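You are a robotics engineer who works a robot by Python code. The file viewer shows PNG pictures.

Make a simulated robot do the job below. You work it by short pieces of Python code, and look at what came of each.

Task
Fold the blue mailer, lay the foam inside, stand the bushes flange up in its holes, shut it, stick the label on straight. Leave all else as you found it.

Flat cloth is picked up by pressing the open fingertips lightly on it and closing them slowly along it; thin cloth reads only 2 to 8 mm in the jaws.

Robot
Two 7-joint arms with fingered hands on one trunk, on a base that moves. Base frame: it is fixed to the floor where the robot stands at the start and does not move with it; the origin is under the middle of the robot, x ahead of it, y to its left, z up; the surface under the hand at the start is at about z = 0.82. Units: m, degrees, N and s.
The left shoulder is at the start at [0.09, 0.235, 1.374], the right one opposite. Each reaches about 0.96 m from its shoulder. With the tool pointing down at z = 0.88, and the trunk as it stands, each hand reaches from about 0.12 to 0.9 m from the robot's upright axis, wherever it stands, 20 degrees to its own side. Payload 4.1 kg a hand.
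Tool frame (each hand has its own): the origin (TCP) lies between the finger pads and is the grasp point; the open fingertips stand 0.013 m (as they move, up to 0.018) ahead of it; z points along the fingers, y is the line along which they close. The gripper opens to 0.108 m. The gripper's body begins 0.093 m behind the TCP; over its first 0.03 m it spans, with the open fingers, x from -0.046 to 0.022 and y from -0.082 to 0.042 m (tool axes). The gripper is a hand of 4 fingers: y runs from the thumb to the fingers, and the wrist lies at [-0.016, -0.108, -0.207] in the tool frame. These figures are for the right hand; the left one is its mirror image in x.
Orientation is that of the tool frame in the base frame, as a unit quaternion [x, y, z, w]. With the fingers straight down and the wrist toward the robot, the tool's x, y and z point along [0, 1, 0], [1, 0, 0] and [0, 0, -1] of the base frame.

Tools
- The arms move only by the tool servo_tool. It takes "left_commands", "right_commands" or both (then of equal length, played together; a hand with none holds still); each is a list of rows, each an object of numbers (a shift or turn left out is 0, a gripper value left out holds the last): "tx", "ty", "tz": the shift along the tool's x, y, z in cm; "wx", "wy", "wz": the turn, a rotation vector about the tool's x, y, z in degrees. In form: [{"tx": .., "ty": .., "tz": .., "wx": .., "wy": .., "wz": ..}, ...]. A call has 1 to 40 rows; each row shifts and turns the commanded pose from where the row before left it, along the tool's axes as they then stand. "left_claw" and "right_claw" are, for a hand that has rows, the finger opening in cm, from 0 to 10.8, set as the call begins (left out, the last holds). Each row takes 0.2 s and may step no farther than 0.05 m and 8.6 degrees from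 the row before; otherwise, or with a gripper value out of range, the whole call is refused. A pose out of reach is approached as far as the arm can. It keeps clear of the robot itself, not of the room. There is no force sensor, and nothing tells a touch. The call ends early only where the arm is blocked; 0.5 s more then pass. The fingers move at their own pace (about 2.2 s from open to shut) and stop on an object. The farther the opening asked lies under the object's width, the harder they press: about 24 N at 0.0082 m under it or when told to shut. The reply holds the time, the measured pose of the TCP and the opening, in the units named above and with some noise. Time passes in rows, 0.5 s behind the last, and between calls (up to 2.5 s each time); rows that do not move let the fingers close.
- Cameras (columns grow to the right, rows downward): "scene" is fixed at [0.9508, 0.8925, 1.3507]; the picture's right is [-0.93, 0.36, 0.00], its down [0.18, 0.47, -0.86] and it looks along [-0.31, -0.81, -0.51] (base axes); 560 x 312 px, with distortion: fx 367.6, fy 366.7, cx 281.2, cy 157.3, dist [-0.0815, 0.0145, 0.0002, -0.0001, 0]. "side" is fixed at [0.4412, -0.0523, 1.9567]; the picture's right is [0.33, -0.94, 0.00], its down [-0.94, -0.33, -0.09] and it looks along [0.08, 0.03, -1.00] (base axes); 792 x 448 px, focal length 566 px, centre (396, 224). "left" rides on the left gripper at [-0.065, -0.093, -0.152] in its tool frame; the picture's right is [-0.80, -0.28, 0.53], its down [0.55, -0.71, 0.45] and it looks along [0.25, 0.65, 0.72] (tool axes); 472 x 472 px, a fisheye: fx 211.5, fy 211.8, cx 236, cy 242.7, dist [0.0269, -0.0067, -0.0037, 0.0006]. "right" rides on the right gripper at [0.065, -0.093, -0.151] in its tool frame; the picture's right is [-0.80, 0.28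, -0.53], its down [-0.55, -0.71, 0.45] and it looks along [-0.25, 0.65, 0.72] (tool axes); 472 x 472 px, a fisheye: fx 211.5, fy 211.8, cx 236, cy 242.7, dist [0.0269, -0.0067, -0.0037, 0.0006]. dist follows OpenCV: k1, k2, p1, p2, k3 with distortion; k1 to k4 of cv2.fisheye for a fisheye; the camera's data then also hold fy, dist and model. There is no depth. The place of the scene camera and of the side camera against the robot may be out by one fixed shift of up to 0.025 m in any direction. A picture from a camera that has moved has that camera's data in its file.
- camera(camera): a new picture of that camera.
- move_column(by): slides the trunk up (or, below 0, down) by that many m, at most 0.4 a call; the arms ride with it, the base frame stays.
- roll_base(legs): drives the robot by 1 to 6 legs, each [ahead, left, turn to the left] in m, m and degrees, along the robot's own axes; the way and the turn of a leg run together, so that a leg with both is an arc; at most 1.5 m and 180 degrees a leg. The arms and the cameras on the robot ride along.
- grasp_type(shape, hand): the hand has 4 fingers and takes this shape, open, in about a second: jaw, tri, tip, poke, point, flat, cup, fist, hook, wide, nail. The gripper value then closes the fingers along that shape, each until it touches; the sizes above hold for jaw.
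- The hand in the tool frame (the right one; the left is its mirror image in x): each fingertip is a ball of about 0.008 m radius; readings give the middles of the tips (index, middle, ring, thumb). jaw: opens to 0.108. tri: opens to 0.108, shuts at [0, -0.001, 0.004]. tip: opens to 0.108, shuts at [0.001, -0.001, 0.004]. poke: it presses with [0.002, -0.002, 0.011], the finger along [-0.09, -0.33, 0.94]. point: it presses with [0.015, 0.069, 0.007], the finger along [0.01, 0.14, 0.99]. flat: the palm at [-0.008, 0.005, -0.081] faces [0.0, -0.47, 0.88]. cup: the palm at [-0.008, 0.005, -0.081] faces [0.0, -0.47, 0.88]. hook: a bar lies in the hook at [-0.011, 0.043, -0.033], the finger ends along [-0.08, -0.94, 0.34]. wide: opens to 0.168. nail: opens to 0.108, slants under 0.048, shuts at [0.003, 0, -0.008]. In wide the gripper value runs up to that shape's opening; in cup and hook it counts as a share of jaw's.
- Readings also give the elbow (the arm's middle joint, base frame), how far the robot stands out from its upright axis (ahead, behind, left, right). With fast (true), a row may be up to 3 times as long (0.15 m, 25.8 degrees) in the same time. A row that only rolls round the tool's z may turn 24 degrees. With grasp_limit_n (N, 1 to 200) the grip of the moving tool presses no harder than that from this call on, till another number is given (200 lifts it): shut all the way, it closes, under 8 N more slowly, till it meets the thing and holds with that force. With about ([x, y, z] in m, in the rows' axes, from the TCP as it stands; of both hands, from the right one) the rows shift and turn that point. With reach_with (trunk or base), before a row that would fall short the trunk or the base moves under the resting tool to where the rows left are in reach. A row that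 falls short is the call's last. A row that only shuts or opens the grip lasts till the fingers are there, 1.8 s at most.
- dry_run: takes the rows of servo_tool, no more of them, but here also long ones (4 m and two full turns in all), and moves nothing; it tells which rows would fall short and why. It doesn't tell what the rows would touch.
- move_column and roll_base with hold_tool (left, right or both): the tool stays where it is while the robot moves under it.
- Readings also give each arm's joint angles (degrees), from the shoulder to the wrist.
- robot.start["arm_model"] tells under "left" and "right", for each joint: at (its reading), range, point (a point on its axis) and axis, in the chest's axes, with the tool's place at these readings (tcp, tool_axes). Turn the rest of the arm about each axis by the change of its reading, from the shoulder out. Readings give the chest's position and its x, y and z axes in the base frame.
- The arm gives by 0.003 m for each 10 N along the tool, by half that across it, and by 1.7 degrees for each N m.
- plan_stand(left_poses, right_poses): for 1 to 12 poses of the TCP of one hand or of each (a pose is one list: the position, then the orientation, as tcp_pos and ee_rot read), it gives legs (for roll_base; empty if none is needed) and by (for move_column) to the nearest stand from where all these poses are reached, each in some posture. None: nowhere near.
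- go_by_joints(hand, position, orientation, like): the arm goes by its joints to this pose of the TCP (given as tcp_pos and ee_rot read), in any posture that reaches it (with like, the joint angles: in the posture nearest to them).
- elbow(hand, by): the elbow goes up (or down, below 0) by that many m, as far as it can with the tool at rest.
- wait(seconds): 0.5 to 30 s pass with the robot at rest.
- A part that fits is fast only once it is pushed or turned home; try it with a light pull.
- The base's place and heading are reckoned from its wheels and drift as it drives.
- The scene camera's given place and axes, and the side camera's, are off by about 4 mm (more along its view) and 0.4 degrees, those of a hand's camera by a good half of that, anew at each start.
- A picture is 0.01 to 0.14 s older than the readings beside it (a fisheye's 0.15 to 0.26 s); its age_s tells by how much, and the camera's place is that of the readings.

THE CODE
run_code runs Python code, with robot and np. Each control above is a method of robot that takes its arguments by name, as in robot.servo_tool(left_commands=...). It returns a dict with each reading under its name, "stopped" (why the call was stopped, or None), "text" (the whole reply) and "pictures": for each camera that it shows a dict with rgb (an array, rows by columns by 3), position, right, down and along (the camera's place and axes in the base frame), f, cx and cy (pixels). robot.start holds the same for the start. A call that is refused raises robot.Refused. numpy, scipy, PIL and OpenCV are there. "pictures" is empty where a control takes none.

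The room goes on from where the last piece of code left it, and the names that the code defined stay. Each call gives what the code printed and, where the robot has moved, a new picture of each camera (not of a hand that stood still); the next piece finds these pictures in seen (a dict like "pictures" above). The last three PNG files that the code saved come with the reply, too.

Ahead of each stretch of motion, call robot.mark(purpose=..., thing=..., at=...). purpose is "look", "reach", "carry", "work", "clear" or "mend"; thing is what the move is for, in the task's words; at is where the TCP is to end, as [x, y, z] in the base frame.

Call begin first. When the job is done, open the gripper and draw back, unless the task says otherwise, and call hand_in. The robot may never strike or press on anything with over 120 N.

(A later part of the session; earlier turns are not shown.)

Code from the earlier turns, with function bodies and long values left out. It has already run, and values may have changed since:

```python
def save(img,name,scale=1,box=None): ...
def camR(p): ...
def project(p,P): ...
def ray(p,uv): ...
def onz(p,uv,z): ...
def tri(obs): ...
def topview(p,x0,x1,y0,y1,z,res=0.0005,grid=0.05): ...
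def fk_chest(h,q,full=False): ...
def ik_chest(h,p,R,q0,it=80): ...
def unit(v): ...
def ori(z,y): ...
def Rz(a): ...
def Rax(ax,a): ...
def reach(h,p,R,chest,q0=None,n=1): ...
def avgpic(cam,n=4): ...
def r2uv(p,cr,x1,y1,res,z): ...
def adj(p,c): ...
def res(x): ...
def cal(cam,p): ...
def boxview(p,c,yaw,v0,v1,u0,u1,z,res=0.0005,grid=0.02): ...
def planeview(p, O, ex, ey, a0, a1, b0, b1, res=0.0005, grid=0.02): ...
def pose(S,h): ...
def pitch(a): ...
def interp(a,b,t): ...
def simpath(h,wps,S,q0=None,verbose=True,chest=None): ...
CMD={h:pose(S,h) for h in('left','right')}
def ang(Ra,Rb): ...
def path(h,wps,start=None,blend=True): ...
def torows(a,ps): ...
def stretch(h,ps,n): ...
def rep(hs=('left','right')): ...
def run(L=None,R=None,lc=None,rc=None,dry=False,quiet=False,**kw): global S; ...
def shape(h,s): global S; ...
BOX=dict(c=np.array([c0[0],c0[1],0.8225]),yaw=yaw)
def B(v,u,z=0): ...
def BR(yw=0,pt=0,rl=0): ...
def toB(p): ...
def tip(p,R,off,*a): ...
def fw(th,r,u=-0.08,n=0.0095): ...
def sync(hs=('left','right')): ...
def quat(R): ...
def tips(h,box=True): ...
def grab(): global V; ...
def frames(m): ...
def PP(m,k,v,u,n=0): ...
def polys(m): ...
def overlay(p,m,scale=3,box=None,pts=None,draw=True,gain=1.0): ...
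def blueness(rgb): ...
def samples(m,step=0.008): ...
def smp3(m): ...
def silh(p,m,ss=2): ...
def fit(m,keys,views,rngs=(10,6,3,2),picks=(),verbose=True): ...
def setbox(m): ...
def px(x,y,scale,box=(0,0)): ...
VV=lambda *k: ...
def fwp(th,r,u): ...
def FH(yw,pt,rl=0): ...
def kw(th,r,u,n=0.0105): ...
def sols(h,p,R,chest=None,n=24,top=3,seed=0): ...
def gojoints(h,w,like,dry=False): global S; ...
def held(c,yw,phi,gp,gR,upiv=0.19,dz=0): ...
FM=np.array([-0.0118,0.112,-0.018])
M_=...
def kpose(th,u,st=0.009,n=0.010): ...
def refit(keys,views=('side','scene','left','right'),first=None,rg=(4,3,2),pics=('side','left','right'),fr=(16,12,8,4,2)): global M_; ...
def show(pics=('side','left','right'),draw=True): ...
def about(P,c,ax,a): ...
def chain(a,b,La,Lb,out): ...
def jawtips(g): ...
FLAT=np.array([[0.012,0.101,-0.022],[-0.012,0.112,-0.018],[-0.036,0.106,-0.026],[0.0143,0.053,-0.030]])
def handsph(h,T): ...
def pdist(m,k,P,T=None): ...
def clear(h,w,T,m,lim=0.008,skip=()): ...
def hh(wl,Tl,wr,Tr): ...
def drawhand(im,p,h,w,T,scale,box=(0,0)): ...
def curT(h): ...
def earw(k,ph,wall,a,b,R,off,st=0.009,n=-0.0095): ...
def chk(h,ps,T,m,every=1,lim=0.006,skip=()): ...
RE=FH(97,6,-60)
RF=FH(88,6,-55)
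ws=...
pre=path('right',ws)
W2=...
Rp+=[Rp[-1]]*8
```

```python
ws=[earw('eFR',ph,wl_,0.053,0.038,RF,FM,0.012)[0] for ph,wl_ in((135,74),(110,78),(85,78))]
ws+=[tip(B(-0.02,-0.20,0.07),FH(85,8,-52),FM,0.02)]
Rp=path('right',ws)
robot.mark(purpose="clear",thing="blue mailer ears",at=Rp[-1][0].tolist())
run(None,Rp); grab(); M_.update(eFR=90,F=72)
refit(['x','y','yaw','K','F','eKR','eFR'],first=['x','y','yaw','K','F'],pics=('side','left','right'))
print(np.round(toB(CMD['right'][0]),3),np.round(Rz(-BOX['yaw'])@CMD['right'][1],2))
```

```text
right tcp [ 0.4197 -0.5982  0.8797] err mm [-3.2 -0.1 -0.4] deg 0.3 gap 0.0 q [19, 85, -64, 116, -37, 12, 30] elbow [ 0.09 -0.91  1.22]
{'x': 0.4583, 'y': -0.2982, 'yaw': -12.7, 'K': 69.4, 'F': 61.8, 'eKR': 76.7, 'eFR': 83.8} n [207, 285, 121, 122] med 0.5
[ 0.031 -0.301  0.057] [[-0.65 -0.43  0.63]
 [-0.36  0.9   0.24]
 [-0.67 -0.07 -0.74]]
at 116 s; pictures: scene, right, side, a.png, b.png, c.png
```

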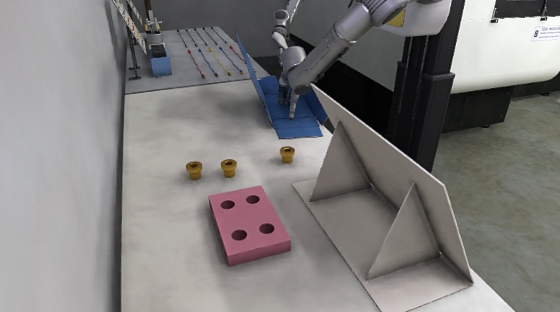

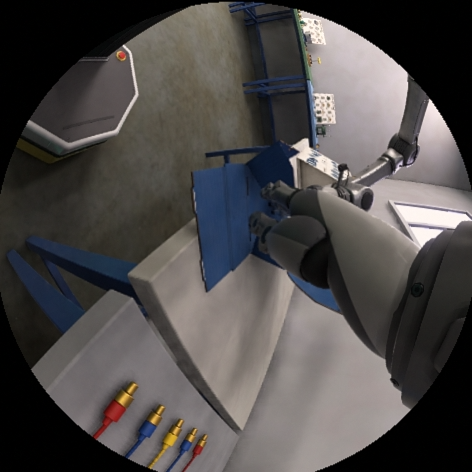

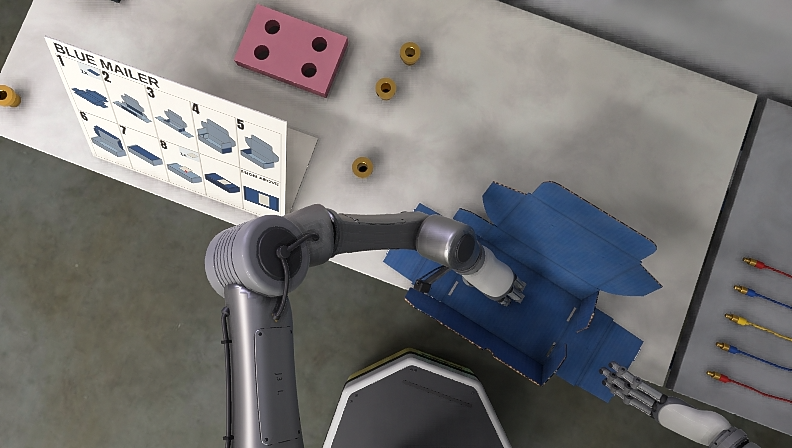

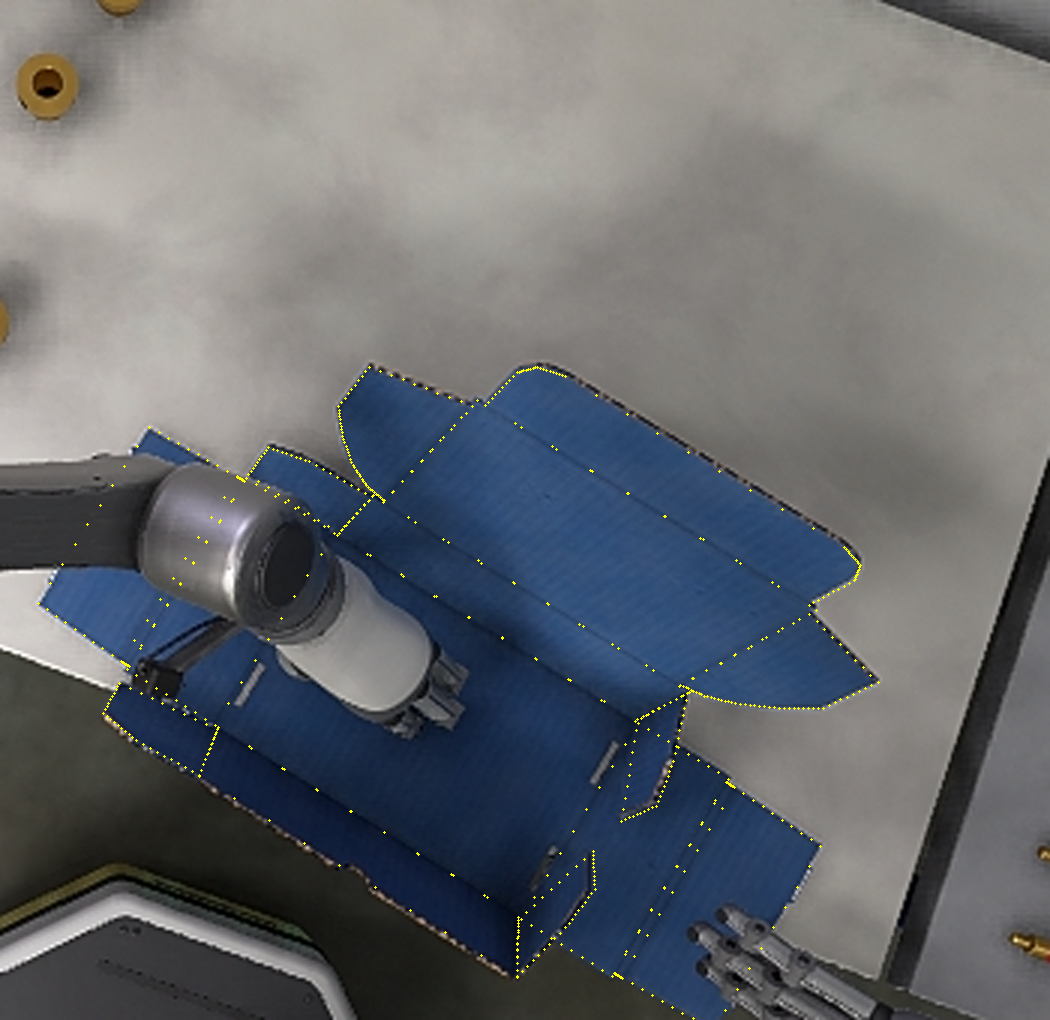

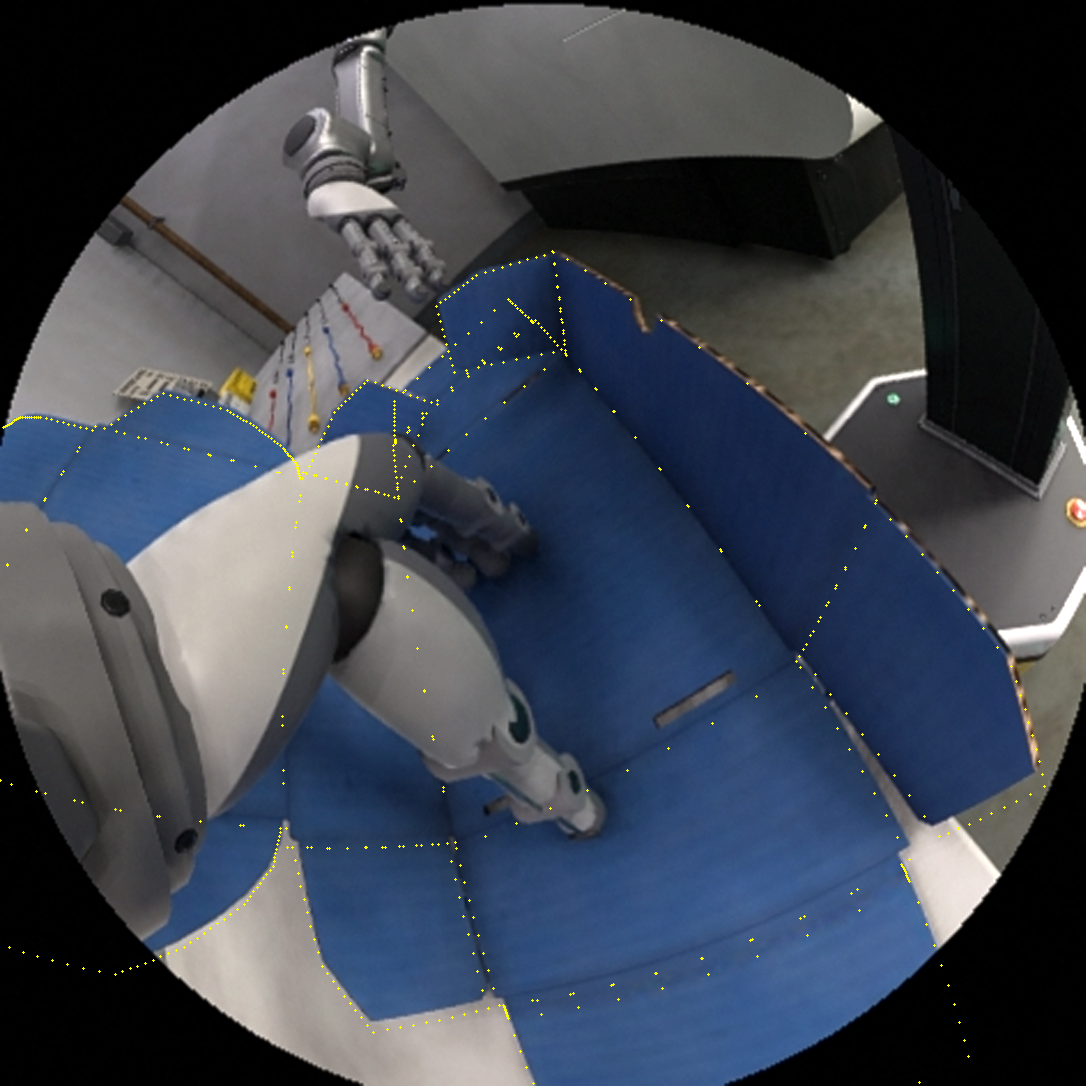

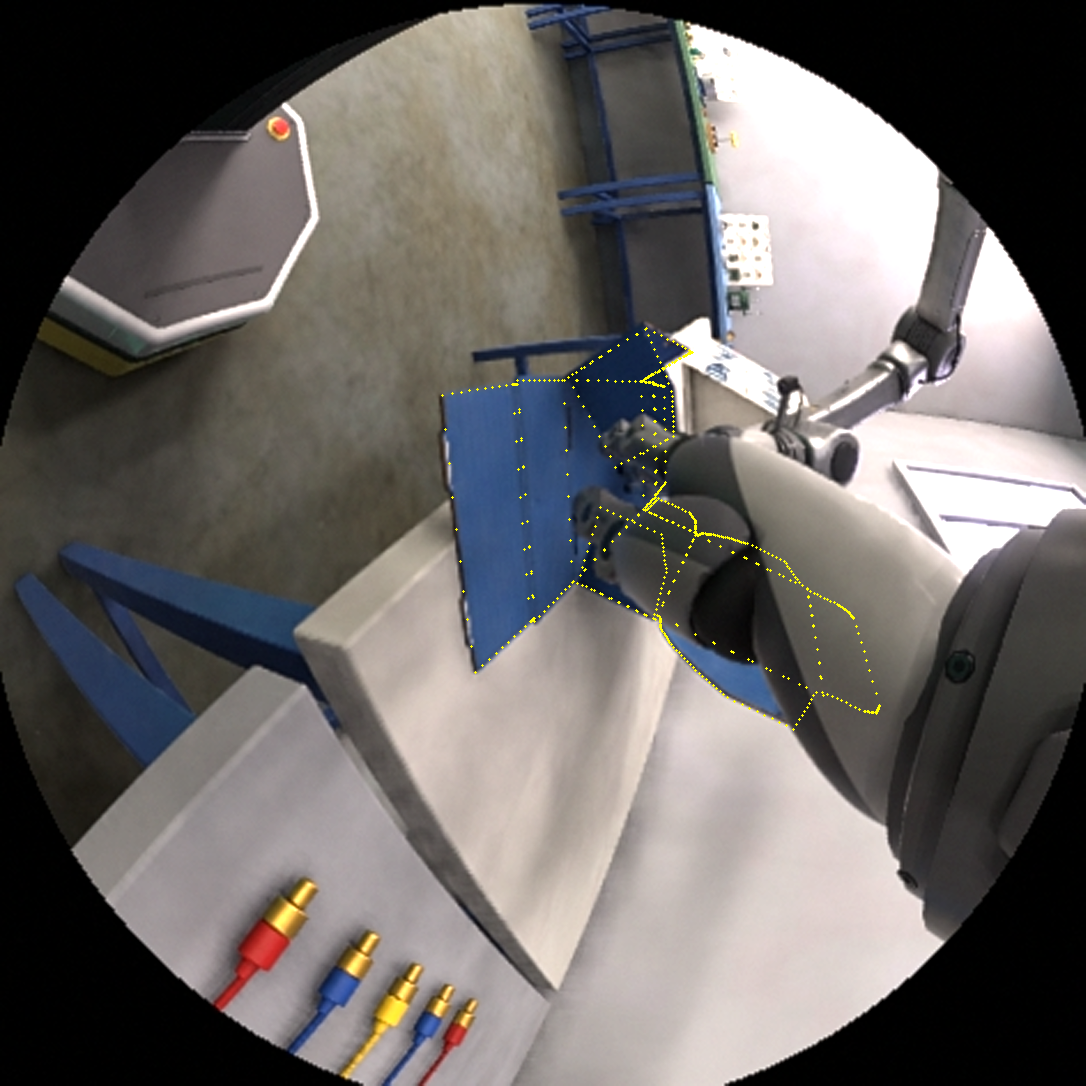

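```python
robot.mark(purpose="reach",thing="blue mailer long walls",at=B(0,-0.09,0.035).tolist())
shape('right','wide'); S=robot.wait(seconds=1.5); print(S['right_finger_gap'],S['right_fingertips'])
grab()
im=overlay(V['side'],M_,5,(520,280,792,448),draw=False); drawhand(im,V['side'],'right',pose(S,'right'),curT('right'),5,np.array([520,280])); save(im,'a.png')
save(overlay(V['left'],M_,6,(100,30,280,210),draw=False,gain=1.3),'b.png')
```

```text
right wide 0.1582 [[0.0092, 0.0921, -0.0195], [-0.0096, 0.0932, -0.0197], [-0.0284, 0.0948, -0.0235], [-0.0101, -0.084, -0.0121]]
0.1679 [[0.0094, 0.0906, -0.0189], [-0.0099, 0.0919, -0.0191], [-0.0267, 0.092, -0.0221], [-0.0112, -0.0897, -0.0161]]
at 119 s; pictures: scene, right, side, a.png, b.png
```

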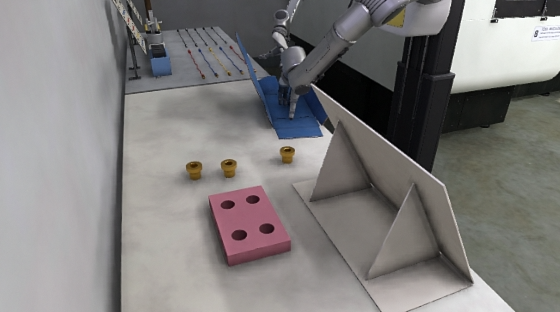

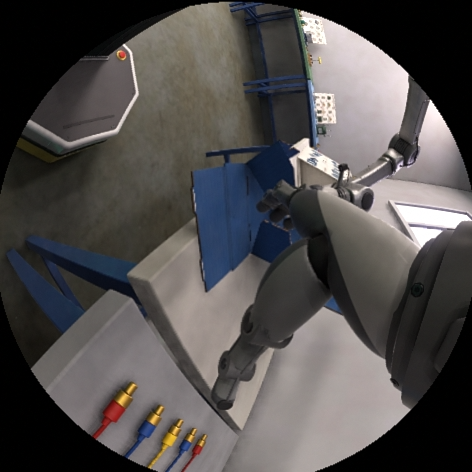

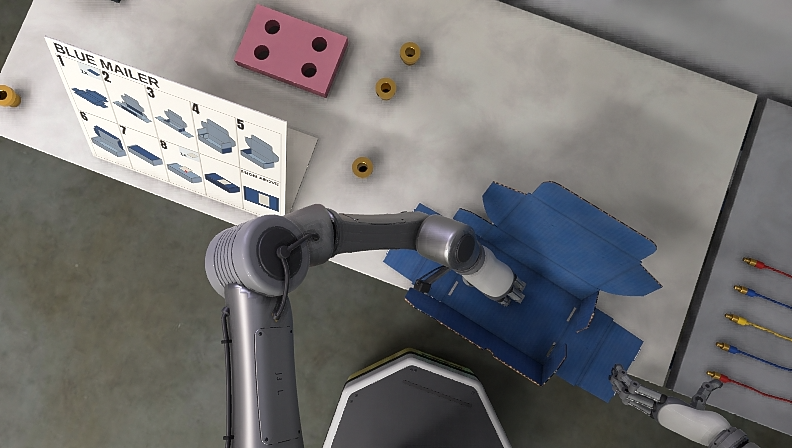

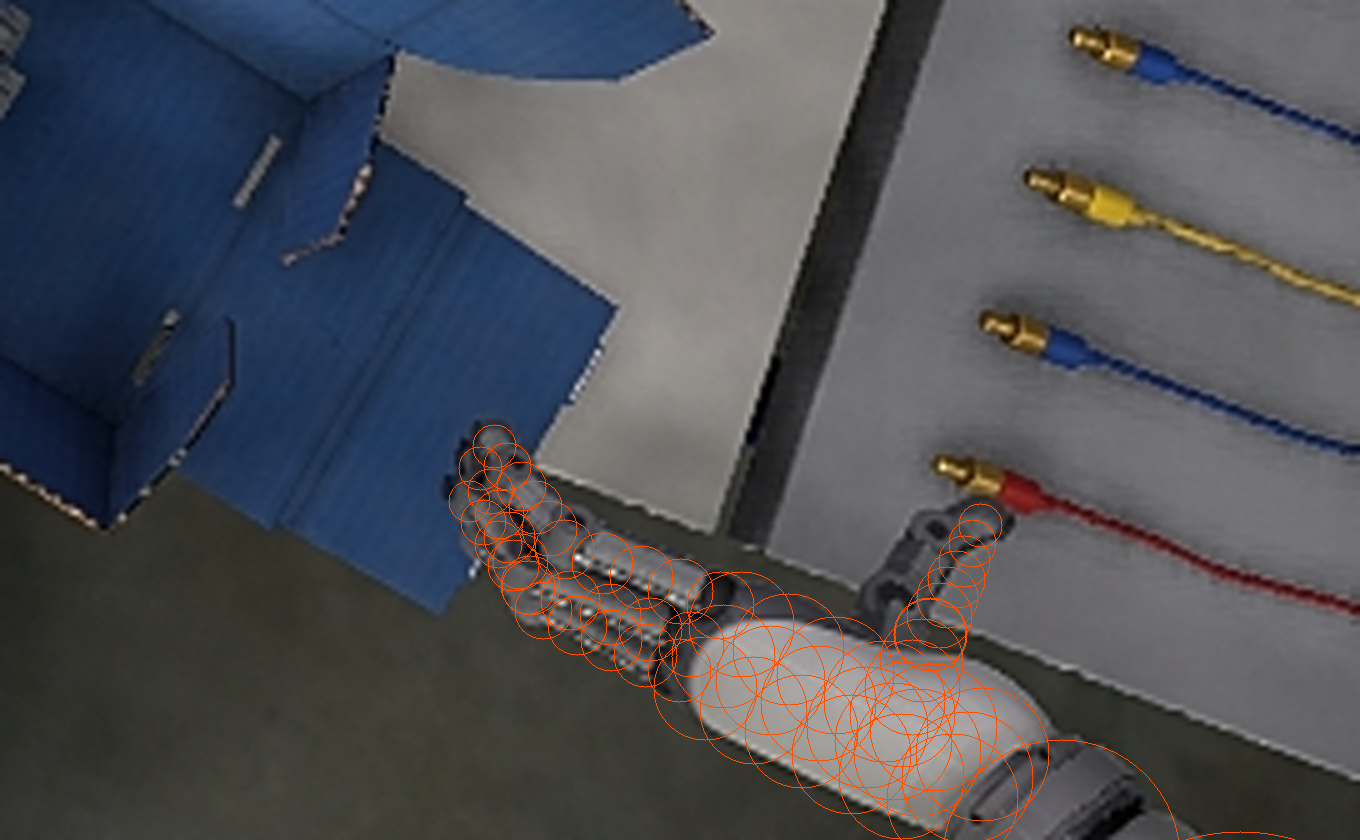

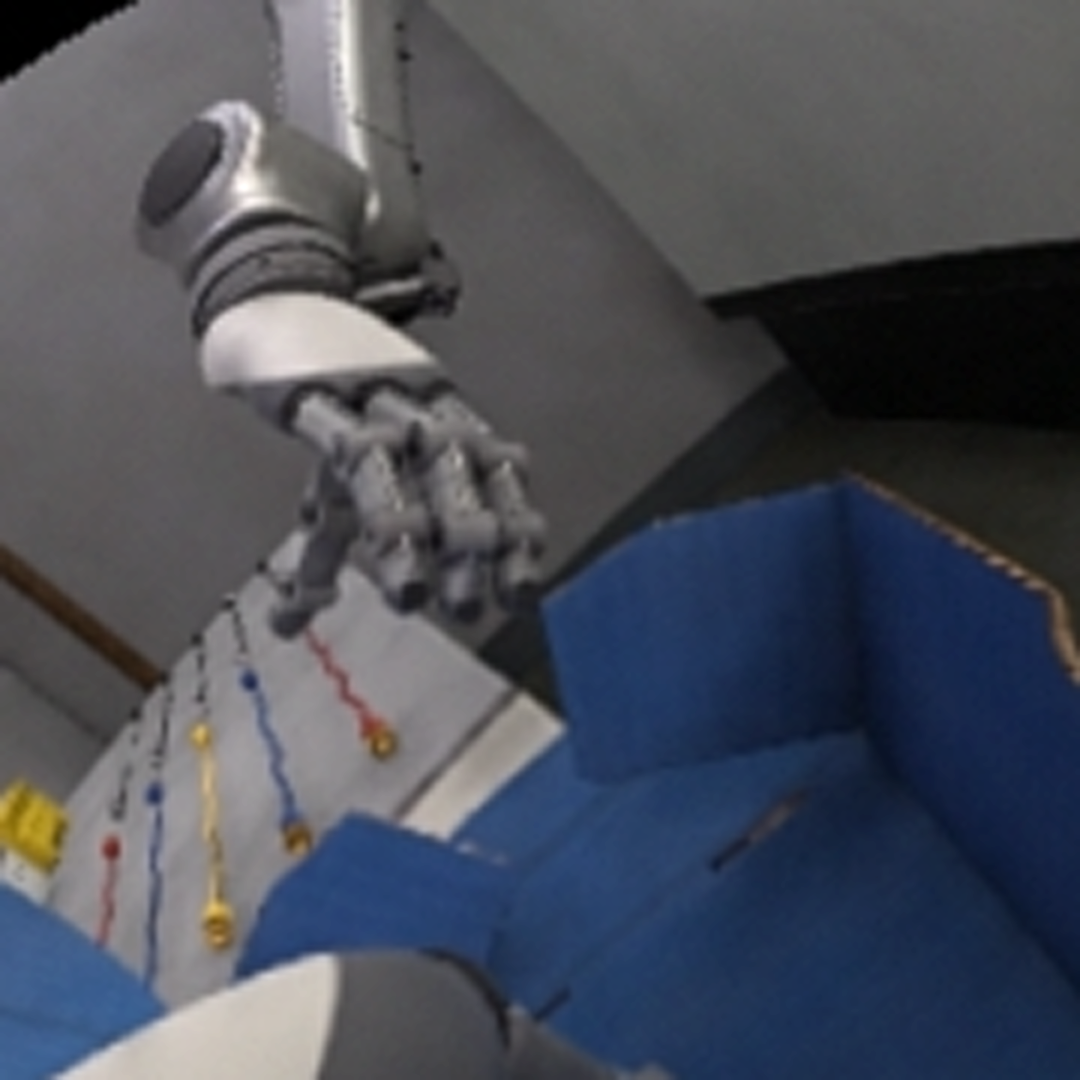

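```python
_hs=handsph
def handsph(h,T):
    T=np.array(T,float); nm,C,r=_hs(h,T)
    if T[3][1]<-0.072:
        sx=1 if h=='right' else -1; cm=np.array([0.0,-.036,-.108]); mp=np.array([-0.005,-0.052,-0.053]); i=nm.index('thb')
        C=C.copy(); C[i:i+5]=np.linspace(cm,mp,5)*[sx,1,1]; C[i+5:i+12]=np.linspace(mp,T[3],7)*[sx,1,1]
    return nm,C,r
setbox(M_); WT=np.array(S['right_fingertips'])
def BO(z,y): return Rz(BOX['yaw'])@ori(z,y)
def WO(yw,sl=24): return Rz(BOX['yaw']+yw)@ori([0,np.cos(np.radians(sl)),-np.sin(np.radians(sl))],[1,0,0])
W=[tip(B(0.125,-0.165,0.06),WO(18),WT[0],0.03),tip(B(0.122,-0.104,0.055),WO(18),WT[0],0.015),tip(B(0.083,-0.104,0.055),WO(18),WT[0],0.008),
   tip(B(0.097,-0.11,0.055),WO(18),WT[0],0.012),tip(B(0.092,-0.15,0.056),WO(10),WT[0],0.02),
   tip(B(-0.125,-0.15,0.046),WO(-15),WT[3],0.02),tip(B(-0.122,-0.106,0.045),WO(-22),WT[3],0.015),tip(B(-0.084,-0.106,0.047),WO(-22),WT[3],0.008),tip(B(-0.105,-0.11,0.045),WO(-22),WT[3],0.012),tip(B(-0.115,-0.17,0.05),WO(-22),WT[3],0.02)]
for w,(k,f) in zip(W,[(69,62),(69,62),(93,62),(79,62),(79,62),(79,62),(79,62),(79,93),(79,79),(79,79)]):
    m=dict(M_); m.update(K=k,F=f); print(np.round(toB(w[0]),3),clear('right',w,WT,m),hh(CMD['left'],jawtips(.108),w,WT))
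Rp=path('right',W); print(len(Rp)); chk('right',Rp[:16],WT,M_); simpath('right',W,S); d=run(None,Rp,dry=True)
```

```text
[ 0.035 -0.18   0.044] [] rng-idxT 178
[ 0.032 -0.119  0.039] ['dR:idx 2'] rng-idxT 126
[-0.007 -0.119  0.039] ['K:idxT -1', 'lid:idxT 5', 'eKR:idxT -1', 'dR:idxT 2'] rng-idxT 104
[ 0.007 -0.125  0.039] ['K:idxT -2', 'lid:idxT 5', 'eKR:idxT -2', 'dR:idxT 2'] rng-idxT 116
[ 0.    -0.152  0.04 ] [] rng-idxT 150
[-0.033 -0.155  0.05 ] [] mid-idxT 179
[-0.032 -0.122  0.049] ['F:thbT -2', 'eFR:thbT -2'] idx-thbT 143
[ 0.006 -0.122  0.051] ['F:thbT -7', 'eFR:thbT -7'] idx-thbT 120
[-0.015 -0.126  0.049] ['F:thbT 2', 'eFR:thbT 2'] idx-thbT 135
[-0.025 -0.186  0.054] [] idx-thbT 191
46
right [ 0.452 -0.482  0.867] [ 17.  65. -62. 109.  26.  11.  95.] err 0.0000 elbow [ 0.12 -0.86  1.09] wrist [ 0.36 -0.69  0.94]
right [ 0.463 -0.421  0.862] [ 17.  57. -60. 110.  25.   2.  94.] err 0.0000 elbow [ 0.13 -0.83  1.05] wrist [ 0.37 -0.63  0.93]
right [ 0.425 -0.413  0.862] [ 10.  56. -56. 115.  22.  -2.  93.] err 0.0000 elbow [ 0.09 -0.83  1.04] wrist [ 0.33 -0.62  0.93]
right [ 0.437 -0.422  0.862] [ 12.  57. -57. 113.  23.   0.  93.] err 0.0000 elbow [ 0.1  -0.84  1.04] wrist [ 0.35 -0.63  0.93]
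right [ 0.425 -0.447  0.863] [  0.  54. -45. 117.  19.  -5.  93.] err 0.0001 elbow [ 0.04 -0.83  1.02] wrist [ 0.31 -0.64  0.93]
right [ 0.392 -0.442  0.873] [-23.  24. -28. 127.  -6. -25.  92.] err 0.0000 elbow [-0.12 -0.67  0.93] wrist [ 0.2  -0.56  0.94]
right [ 0.401 -0.41   0.872] [-25.  11. -29. 125. -16. -29.  90.] err 0.0001 elbow [-0.13 -0.58  0.91] wrist [ 0.2  -0.51  0.94]
right [ 0.438 -0.418  0.874] [-19.  12. -27. 122. -13. -31.  91.] err 0.0000 elbow [-0.09 -0.59  0.9 ] wrist [ 0.24 -0.52  0.94]
right [ 0.416 -0.418  0.872] [-22.  12. -28. 124. -14. -29.  91.] err 0.0000 elbow [-0.11 -0.59  0.9 ] wrist [ 0.22 -0.52  0.94]
right [ 0.393 -0.474  0.877] [-26.  20. -24. 128.  -8. -26.  93.] err 0.0001 elbow [-0.14 -0.64  0.93] wrist [ 0.19 -0.57  0.95]
every row is in reach
right fingertips at the last pose, as now bent (base frame): [[0.458, -0.537, 0.894], [0.455, -0.544, 0.877], [0.449, -0.552, 0.863], [0.306, -0.438, 0.875]]
at 119 s; pictures: scene, side
```

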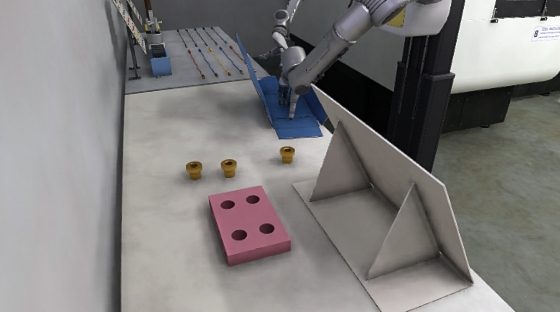

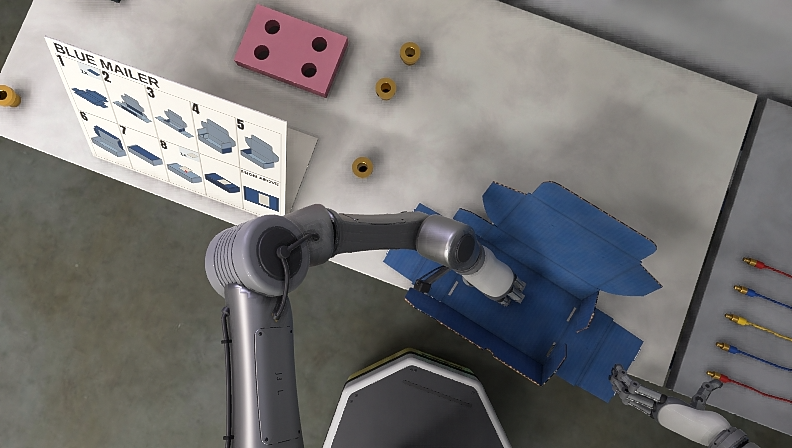

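```python
W[2]=tip(B(0.0845,-0.104,0.055),WO(18),WT[0],0.008)
W[6]=tip(B(-0.128,-0.108,0.045),WO(-22),WT[3],0.015); W[7]=tip(B(-0.090,-0.108,0.047),WO(-22),WT[3],0.008); W[8]=tip(B(-0.112,-0.112,0.045),WO(-22),WT[3],0.012)
robot.mark(purpose="work",thing="blue mailer long walls",at=W[2][0].tolist())
run(None,path('right',W[:3])); grab(); M_.update(K=90); 
refit(['x','y','yaw','K','lid','F','eKR','eFR'],first=['x','y','yaw','K'],pics=('side','left','right'))
```

```text
right tcp [ 0.4238 -0.4137  0.8629] err mm [-2.5 -0.5  0.7] deg 0.2 gap 0.1679 q [9, 56, -55, 116, 22, -2, 91] elbow [ 0.09 -0.84  1.03]
{'x': 0.4573, 'y': -0.3022, 'yaw': -12.6, 'K': 90.6, 'lid': -1.3, 'F': 61.7, 'eKR': 77.6, 'eFR': 82.1} n [175, 286, 136, 179] med 0.72
at 125 s; pictures: scene, right, side, a.png, b.png, c.png
```

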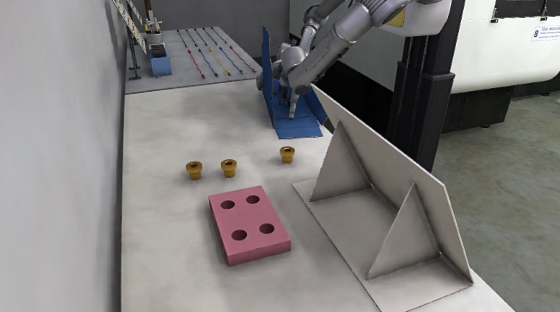

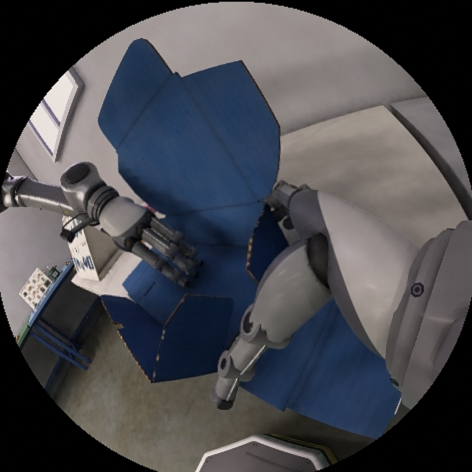

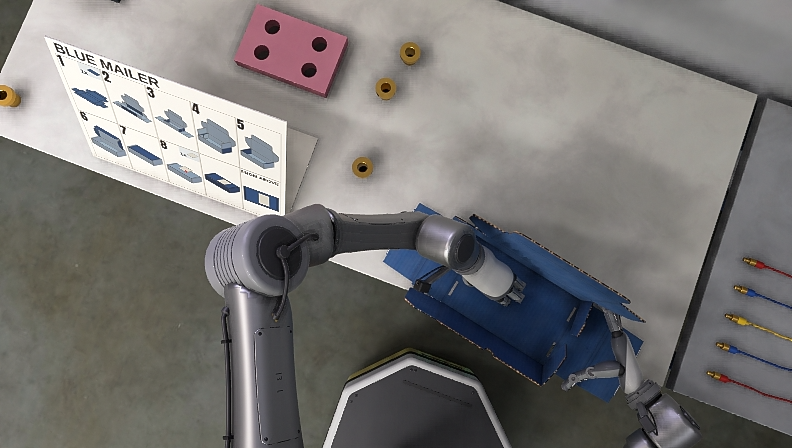

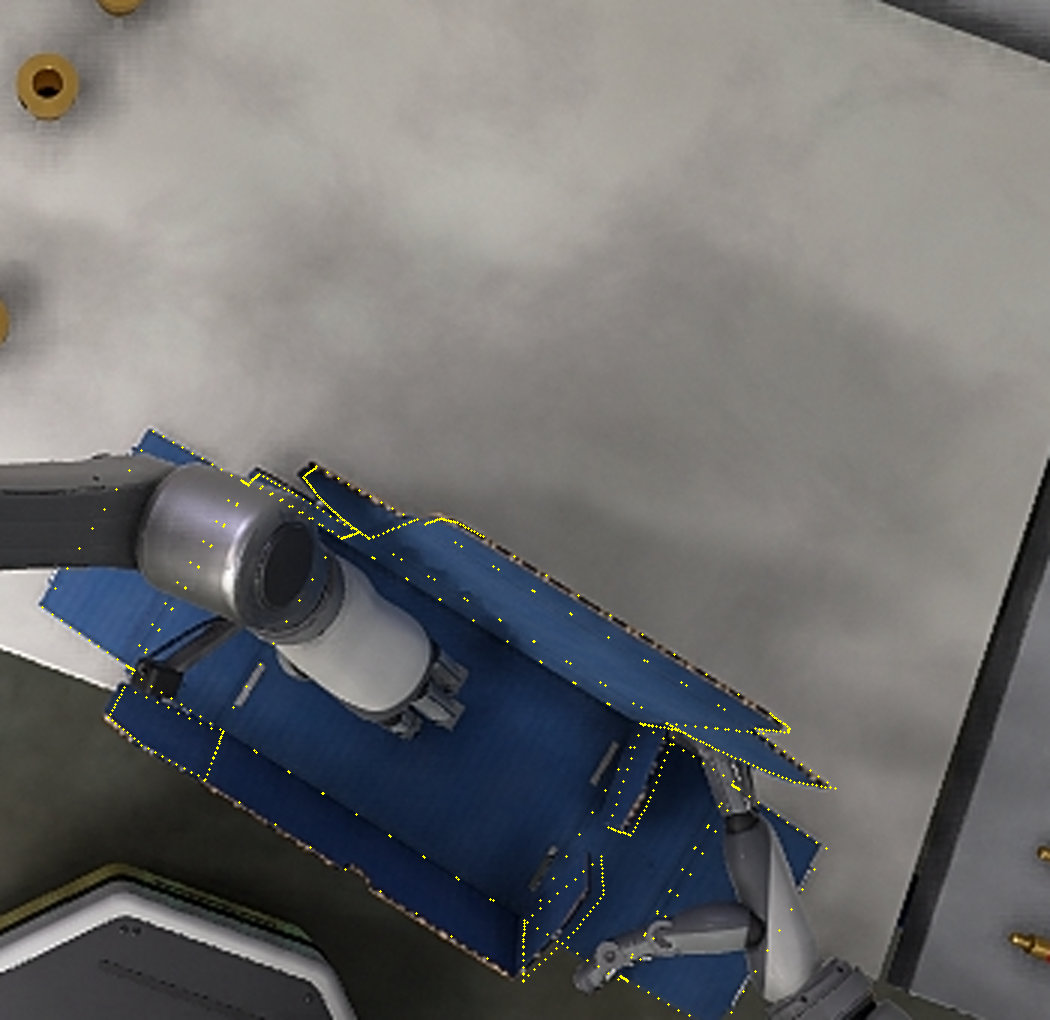

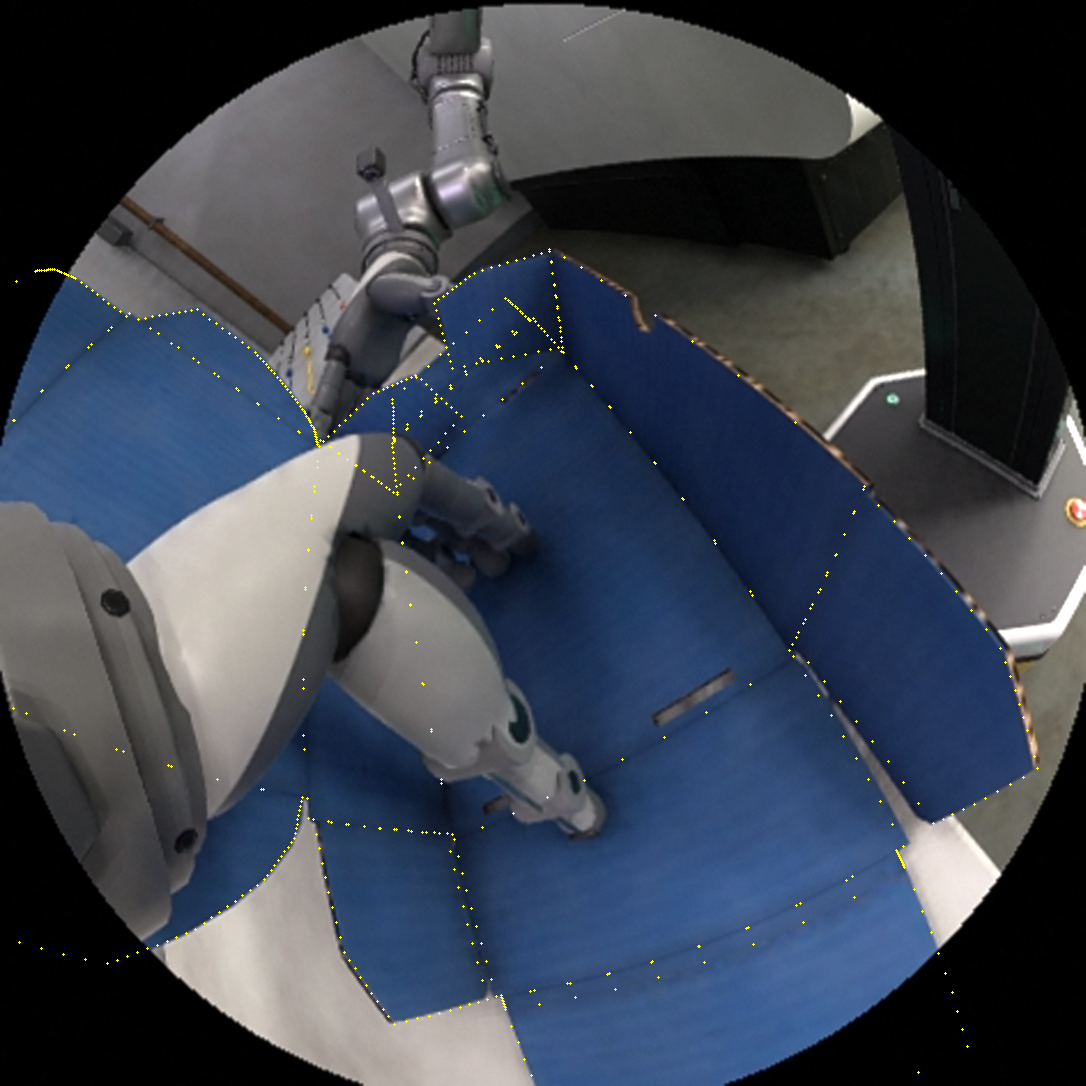

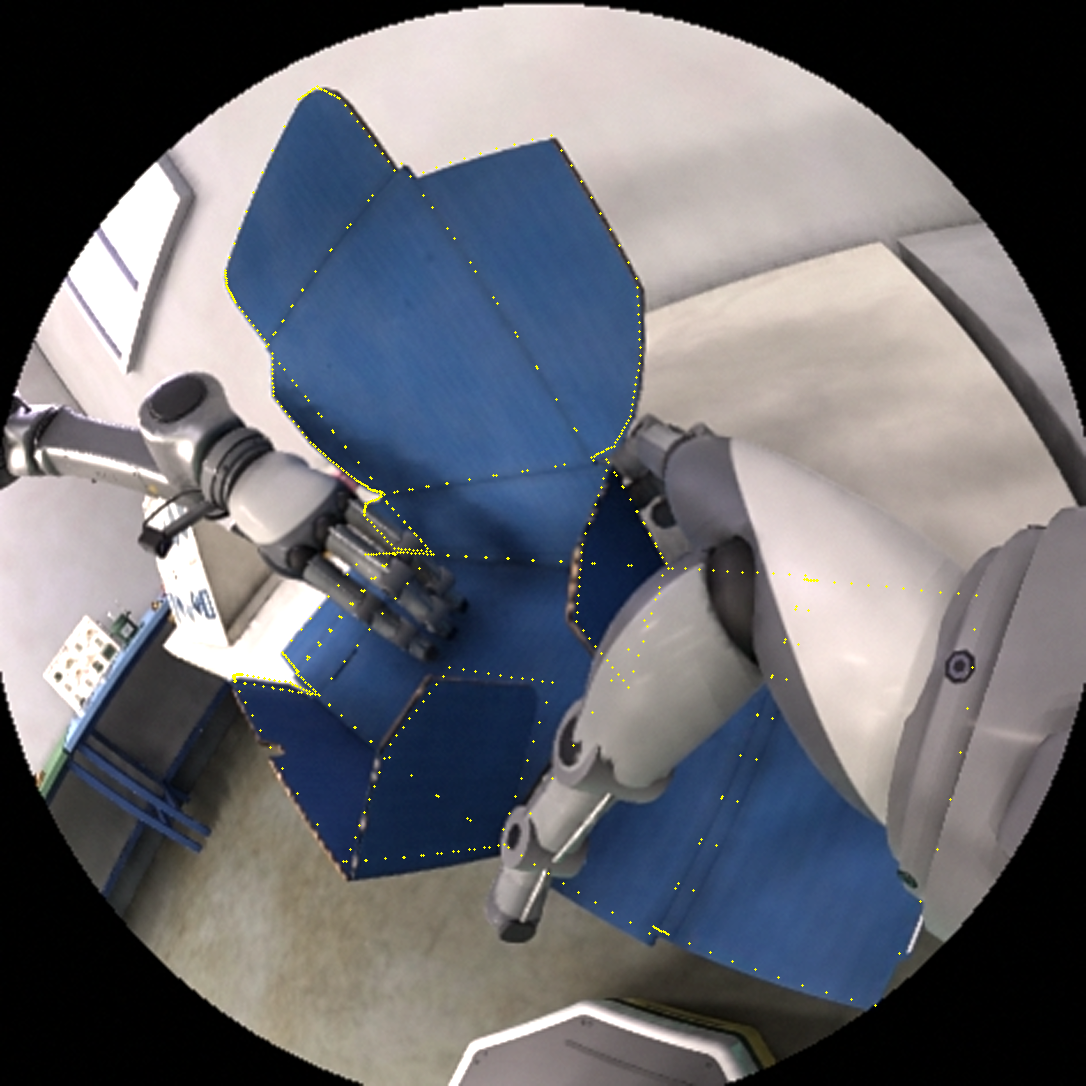

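```python
LOG=[(dict(V),dict(M_))]
robot.mark(purpose="work",thing="blue mailer long walls",at=W[7][0].tolist())
W[9]=tip(B(-0.125,-0.18,0.045),WO(-22),WT[3],0.02)
Rp=path('right',W[3:8]); Rp+=[Rp[-1]]*2; Rp+=path('right',W[8:],start=Rp[-1])
run(None,Rp); grab(); M_.update(K=79,F=76)
refit(['x','y','yaw','K','lid','F','eKR','eFR'],first=['x','y','yaw','K','F'],pics=('side','left','right'))
LOG.append((dict(V),dict(M_)))
```

```text
right tcp [ 0.3786 -0.4822  0.8739] err mm [-2.7 -0.7  1.7] deg 0.2 gap 0.1663 q [-29, 20, -23, 129, -8, -24, 91] elbow [-0.15 -0.64  0.93]
{'x': 0.4577, 'y': -0.3025, 'yaw': -11.6, 'K': 73.6, 'lid': 5.6, 'F': 80.2, 'eKR': 87.4, 'eFR': 78.1} n [199, 424, 126, 221] med 0.96
at 129 s; pictures: scene, right, side, a.png, b.png, c.png
```

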